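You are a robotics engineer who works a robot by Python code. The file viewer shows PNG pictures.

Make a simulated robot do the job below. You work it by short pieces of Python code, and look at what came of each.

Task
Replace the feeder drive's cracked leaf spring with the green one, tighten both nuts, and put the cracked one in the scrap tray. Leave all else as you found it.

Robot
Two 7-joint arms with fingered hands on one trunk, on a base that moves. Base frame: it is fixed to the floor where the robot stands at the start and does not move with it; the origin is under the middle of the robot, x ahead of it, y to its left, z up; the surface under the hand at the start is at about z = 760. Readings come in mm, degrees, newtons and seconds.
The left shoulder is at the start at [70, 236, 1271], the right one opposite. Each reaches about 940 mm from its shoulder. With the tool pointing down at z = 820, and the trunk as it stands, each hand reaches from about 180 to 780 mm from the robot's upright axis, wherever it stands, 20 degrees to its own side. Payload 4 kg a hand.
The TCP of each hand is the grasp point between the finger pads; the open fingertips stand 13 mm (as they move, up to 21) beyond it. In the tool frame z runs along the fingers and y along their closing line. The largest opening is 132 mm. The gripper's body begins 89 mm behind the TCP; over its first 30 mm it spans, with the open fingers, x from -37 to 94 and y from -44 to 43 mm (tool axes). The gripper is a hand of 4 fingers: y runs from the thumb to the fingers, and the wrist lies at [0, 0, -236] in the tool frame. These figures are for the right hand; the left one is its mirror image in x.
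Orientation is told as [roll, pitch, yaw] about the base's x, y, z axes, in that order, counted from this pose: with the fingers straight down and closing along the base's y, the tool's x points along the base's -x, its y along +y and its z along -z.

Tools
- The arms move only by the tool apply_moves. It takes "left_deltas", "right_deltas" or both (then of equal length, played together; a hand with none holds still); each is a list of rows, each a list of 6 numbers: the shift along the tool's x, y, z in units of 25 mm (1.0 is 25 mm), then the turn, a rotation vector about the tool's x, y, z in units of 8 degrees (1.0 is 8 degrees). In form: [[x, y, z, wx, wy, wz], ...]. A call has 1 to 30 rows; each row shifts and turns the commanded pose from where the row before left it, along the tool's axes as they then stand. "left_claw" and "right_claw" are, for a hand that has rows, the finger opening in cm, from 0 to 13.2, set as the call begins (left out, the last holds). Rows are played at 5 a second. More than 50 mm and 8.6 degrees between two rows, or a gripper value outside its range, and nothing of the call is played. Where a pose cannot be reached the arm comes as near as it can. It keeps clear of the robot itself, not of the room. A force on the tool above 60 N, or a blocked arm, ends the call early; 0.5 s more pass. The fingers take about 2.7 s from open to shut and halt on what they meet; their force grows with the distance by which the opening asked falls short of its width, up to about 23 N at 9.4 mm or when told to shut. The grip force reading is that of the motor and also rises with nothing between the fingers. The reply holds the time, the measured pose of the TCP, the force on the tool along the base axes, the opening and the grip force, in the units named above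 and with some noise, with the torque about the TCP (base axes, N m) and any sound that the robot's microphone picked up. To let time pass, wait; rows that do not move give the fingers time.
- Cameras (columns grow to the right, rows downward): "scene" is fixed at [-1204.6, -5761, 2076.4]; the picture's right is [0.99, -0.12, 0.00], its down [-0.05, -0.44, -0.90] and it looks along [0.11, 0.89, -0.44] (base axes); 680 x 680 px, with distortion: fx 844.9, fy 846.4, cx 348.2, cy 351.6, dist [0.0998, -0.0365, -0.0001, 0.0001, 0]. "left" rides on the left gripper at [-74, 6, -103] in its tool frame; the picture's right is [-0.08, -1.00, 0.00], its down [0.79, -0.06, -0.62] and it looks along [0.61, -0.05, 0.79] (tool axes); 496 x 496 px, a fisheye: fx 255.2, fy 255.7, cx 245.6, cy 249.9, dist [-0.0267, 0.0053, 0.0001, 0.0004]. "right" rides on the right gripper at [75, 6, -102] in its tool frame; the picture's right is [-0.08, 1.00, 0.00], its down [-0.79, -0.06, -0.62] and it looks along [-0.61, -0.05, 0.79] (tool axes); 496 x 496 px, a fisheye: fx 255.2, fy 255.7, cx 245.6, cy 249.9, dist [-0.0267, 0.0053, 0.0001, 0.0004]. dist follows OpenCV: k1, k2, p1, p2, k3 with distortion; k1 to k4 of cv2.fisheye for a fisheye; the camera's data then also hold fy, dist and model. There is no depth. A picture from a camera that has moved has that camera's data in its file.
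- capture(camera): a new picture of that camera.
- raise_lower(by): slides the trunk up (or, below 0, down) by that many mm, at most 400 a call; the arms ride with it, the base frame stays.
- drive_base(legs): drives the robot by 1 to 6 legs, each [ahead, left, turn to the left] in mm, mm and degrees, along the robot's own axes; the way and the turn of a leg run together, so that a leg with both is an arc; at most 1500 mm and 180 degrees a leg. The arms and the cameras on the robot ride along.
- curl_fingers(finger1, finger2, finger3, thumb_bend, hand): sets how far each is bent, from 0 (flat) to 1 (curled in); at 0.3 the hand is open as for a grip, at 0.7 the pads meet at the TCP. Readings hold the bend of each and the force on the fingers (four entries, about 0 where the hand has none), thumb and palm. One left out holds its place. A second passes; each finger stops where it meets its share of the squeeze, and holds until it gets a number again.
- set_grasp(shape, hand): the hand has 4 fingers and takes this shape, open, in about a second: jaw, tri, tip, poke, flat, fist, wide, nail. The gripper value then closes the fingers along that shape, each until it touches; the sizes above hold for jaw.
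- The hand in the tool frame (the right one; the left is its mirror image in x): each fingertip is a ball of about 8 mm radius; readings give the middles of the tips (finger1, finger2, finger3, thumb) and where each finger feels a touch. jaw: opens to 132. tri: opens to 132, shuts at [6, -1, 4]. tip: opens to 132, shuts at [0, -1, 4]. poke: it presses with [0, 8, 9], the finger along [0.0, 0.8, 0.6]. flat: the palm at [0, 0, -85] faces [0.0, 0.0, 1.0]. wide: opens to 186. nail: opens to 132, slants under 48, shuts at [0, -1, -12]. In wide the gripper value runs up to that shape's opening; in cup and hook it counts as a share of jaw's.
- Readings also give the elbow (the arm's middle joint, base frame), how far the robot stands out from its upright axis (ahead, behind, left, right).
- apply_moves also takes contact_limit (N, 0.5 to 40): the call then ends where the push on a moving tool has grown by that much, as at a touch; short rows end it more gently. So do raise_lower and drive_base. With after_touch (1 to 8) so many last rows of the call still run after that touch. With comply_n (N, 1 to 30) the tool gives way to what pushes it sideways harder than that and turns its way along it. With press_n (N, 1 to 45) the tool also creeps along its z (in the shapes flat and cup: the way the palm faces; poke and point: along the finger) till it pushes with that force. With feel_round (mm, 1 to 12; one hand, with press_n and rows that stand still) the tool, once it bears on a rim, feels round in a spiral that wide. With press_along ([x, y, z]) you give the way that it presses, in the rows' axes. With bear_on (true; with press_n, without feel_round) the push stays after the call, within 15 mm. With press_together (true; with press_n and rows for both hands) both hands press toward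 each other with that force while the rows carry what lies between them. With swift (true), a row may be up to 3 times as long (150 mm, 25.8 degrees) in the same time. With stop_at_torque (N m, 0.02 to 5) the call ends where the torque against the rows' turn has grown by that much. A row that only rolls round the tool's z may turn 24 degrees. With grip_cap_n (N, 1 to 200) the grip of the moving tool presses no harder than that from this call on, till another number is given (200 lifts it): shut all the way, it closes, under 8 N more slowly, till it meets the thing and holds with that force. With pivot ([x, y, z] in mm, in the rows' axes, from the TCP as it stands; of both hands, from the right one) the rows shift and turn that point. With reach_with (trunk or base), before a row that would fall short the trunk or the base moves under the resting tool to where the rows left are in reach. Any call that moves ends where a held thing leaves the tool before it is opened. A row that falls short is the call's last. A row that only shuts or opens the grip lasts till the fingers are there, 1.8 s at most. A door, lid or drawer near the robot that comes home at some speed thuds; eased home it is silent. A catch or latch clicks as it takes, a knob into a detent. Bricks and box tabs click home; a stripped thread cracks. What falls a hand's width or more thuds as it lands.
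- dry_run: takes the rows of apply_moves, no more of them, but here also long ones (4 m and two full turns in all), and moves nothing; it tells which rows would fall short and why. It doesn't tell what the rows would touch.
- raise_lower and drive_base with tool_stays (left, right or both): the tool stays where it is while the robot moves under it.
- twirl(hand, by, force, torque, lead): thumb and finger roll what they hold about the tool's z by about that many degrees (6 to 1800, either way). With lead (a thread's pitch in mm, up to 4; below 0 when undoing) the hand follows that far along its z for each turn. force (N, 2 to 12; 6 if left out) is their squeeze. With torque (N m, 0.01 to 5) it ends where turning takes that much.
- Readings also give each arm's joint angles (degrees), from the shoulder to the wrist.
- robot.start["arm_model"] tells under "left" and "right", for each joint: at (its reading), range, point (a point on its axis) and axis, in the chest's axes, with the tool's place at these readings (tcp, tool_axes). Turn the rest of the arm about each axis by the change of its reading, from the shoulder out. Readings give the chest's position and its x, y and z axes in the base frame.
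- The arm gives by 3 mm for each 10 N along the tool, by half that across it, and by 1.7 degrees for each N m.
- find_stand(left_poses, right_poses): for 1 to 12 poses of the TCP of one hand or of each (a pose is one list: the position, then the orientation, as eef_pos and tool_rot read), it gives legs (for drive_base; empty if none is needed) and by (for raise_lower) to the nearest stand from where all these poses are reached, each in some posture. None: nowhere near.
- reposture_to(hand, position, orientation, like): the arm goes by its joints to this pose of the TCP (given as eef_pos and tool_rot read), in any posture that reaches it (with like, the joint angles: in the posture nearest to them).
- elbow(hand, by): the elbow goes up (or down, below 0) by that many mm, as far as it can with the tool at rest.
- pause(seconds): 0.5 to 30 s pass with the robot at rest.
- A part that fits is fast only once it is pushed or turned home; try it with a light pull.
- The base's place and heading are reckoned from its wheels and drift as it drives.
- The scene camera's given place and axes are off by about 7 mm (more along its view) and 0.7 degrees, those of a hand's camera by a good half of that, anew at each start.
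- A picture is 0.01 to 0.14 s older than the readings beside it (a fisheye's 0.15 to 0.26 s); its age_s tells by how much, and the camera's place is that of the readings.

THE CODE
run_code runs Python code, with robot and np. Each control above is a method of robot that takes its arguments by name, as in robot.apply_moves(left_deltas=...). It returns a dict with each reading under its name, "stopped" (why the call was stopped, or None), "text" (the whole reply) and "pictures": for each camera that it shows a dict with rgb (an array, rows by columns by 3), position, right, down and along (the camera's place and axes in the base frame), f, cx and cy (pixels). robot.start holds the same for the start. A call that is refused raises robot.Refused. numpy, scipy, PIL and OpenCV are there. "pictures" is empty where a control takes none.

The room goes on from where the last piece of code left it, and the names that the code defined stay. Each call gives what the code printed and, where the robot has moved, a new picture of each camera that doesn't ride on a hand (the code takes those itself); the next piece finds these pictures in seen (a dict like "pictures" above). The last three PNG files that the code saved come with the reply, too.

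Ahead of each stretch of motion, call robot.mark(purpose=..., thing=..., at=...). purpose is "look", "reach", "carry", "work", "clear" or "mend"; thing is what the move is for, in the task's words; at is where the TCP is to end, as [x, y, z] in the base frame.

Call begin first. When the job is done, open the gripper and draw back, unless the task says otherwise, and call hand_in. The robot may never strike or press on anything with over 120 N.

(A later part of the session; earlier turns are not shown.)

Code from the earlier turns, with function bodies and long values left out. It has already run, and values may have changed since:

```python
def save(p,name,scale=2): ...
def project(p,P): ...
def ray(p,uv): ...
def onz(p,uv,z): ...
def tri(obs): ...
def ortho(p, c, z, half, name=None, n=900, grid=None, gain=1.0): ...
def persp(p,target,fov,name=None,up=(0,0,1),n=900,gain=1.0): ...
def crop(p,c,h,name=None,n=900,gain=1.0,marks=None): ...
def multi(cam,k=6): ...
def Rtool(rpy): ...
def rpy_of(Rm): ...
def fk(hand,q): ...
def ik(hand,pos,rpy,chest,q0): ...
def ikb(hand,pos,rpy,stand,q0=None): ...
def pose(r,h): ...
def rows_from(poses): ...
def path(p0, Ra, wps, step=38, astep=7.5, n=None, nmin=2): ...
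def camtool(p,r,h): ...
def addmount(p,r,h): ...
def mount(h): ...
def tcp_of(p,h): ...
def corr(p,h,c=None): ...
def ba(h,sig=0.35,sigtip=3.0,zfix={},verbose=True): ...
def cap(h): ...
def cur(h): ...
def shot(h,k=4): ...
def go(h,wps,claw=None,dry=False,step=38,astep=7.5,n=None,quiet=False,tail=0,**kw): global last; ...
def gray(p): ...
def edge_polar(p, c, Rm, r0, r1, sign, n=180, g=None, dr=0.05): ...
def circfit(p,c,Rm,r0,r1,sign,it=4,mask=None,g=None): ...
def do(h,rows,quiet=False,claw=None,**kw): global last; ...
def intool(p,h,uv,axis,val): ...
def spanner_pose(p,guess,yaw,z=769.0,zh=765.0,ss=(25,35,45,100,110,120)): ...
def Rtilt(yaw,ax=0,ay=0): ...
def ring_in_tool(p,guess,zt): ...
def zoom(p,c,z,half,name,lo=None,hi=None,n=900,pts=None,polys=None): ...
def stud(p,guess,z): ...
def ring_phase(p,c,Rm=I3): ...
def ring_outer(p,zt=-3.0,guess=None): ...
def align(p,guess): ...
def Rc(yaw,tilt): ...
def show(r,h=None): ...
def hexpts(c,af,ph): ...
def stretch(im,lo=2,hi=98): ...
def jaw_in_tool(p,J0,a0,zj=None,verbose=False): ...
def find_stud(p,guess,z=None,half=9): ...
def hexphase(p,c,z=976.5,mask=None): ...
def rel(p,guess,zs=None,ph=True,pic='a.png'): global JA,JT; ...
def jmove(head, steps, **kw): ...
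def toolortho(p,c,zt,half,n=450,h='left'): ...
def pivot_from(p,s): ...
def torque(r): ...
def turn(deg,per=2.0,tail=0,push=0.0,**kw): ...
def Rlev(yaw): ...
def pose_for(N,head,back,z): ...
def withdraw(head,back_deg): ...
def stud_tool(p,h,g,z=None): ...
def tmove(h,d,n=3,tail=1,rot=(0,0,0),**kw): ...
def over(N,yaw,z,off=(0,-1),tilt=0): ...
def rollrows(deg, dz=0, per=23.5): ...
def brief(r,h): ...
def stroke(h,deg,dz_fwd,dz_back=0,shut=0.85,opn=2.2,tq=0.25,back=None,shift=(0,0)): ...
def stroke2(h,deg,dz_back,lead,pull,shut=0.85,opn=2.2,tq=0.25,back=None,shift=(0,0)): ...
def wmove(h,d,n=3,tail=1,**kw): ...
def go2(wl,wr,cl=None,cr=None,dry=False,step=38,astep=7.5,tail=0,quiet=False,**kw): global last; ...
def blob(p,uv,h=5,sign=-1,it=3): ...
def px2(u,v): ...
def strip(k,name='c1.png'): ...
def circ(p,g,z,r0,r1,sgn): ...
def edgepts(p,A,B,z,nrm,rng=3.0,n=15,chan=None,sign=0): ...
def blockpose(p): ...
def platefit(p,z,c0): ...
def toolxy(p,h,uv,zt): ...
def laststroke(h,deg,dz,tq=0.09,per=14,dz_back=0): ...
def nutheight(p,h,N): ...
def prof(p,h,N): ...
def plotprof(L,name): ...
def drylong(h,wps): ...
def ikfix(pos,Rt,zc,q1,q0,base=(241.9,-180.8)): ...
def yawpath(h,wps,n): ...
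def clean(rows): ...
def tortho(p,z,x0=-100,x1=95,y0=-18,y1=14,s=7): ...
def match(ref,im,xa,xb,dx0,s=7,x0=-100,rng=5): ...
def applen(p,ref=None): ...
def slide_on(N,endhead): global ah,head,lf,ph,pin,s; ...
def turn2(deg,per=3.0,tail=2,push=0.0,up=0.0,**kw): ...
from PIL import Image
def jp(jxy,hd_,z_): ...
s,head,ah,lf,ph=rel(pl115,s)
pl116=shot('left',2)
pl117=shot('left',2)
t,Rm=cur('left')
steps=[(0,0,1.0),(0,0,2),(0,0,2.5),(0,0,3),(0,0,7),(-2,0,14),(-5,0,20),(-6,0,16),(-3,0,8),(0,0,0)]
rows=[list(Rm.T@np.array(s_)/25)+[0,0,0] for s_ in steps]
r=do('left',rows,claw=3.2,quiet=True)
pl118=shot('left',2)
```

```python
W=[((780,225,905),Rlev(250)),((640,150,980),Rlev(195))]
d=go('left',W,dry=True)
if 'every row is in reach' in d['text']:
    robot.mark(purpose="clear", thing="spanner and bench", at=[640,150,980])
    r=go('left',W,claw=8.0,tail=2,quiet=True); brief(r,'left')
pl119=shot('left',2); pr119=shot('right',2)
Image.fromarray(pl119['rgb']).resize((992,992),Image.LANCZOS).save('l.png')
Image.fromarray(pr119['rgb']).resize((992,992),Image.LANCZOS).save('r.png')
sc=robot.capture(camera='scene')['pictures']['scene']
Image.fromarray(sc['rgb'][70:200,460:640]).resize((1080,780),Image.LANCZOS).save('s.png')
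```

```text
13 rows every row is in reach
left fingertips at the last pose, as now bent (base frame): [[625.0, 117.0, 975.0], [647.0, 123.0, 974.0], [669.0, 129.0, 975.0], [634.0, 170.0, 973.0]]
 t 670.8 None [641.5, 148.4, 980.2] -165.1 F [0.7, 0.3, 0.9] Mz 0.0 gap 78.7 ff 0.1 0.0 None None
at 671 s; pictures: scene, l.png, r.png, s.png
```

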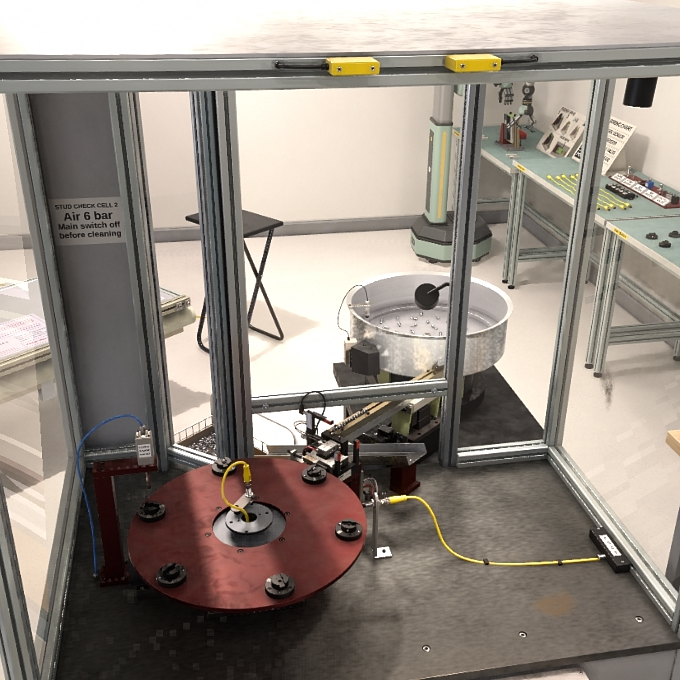

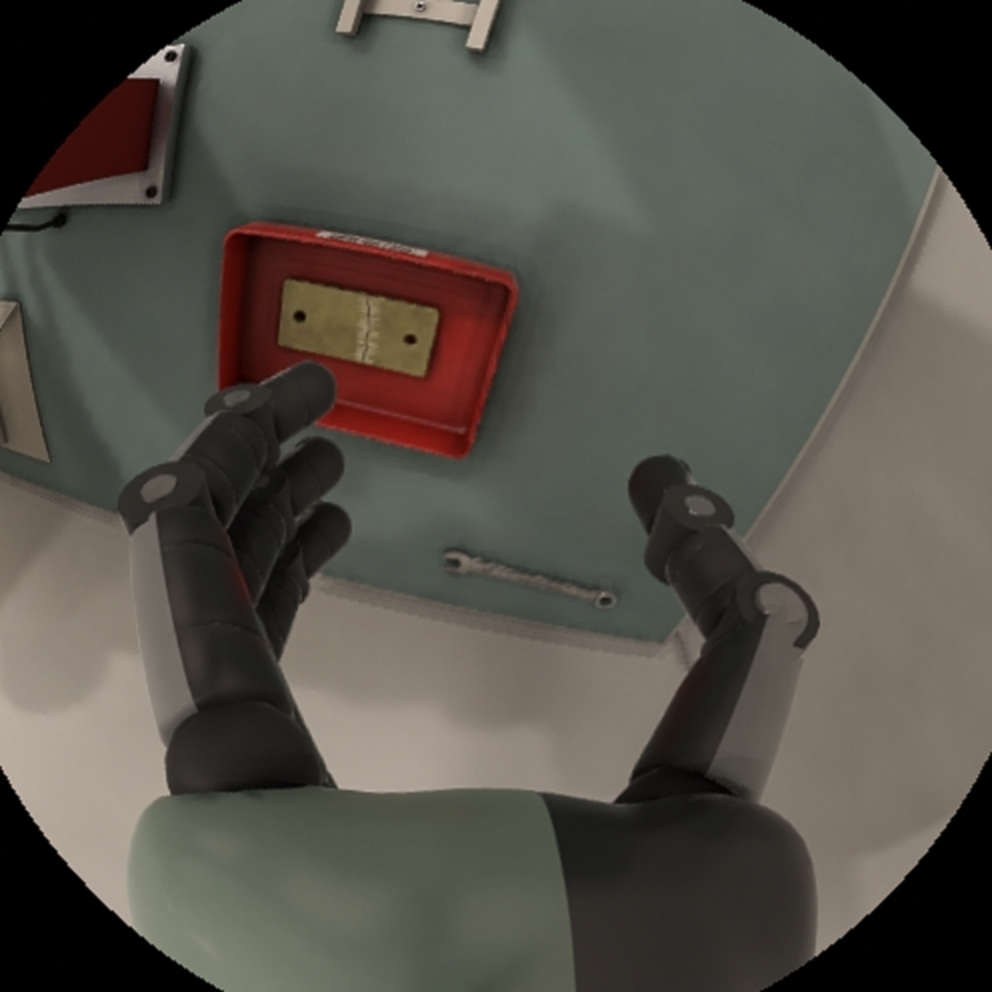

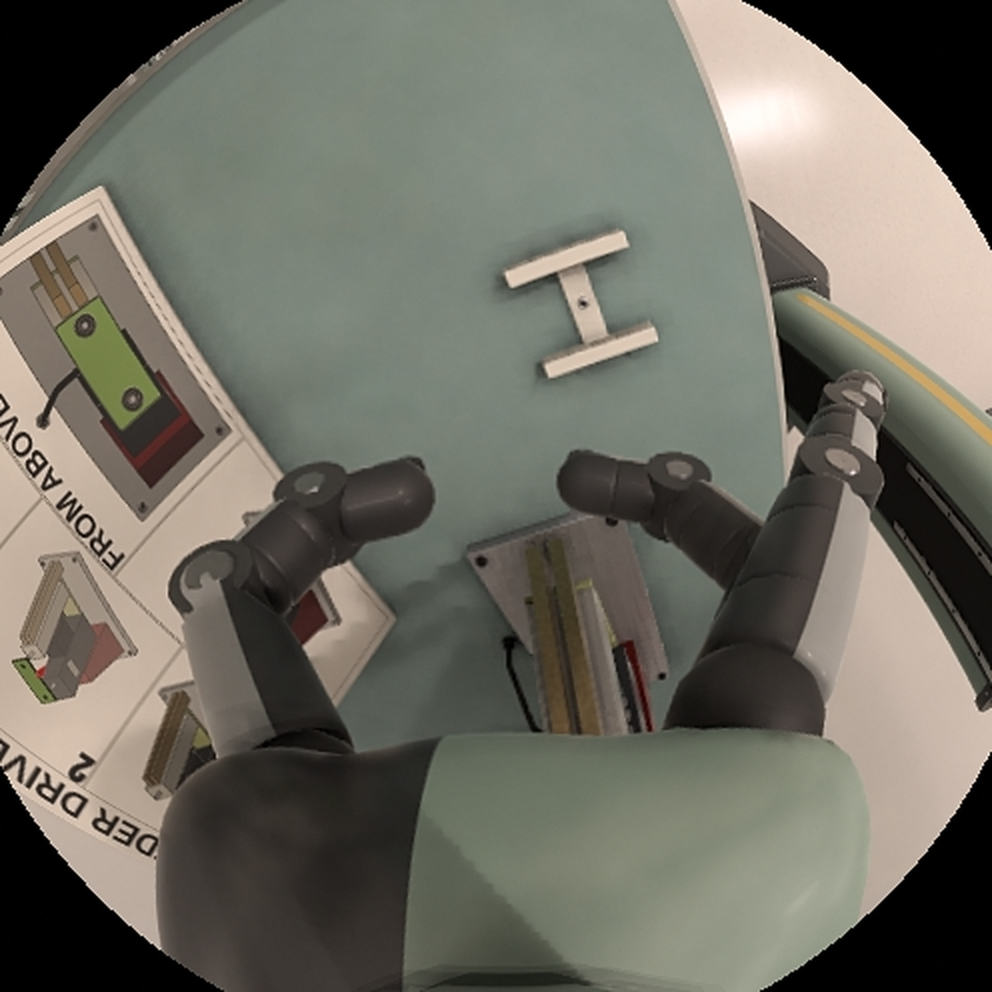

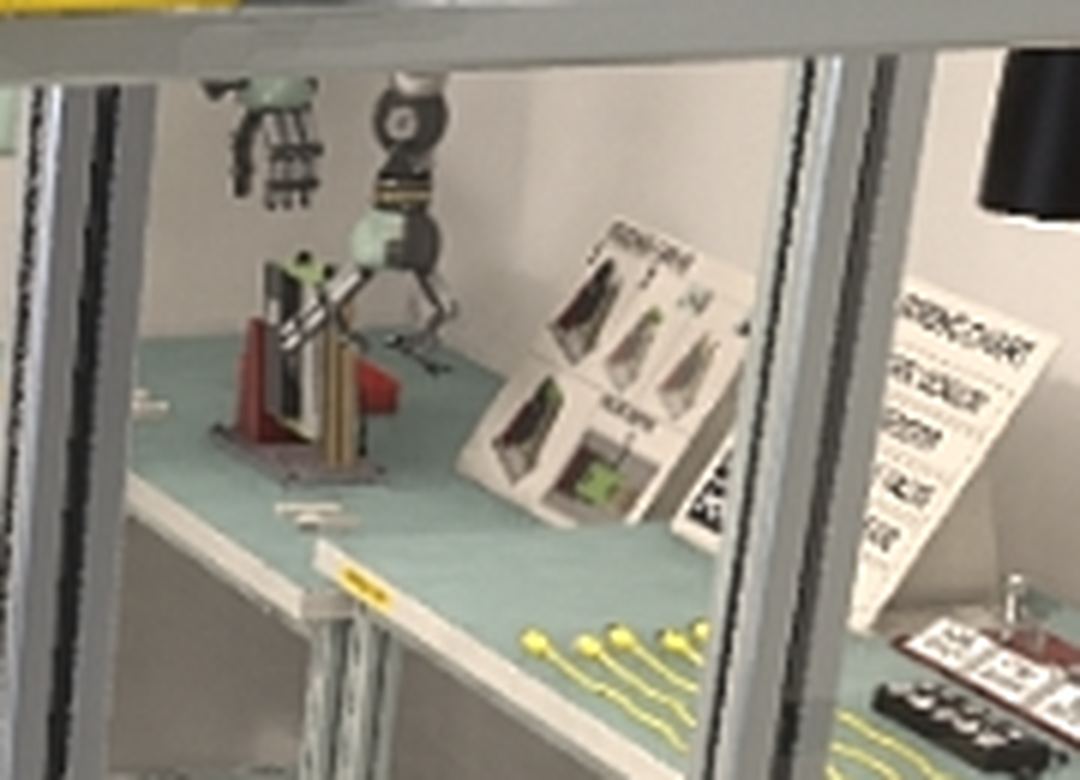

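Request:
hand_in()

```text
Handed in.
```

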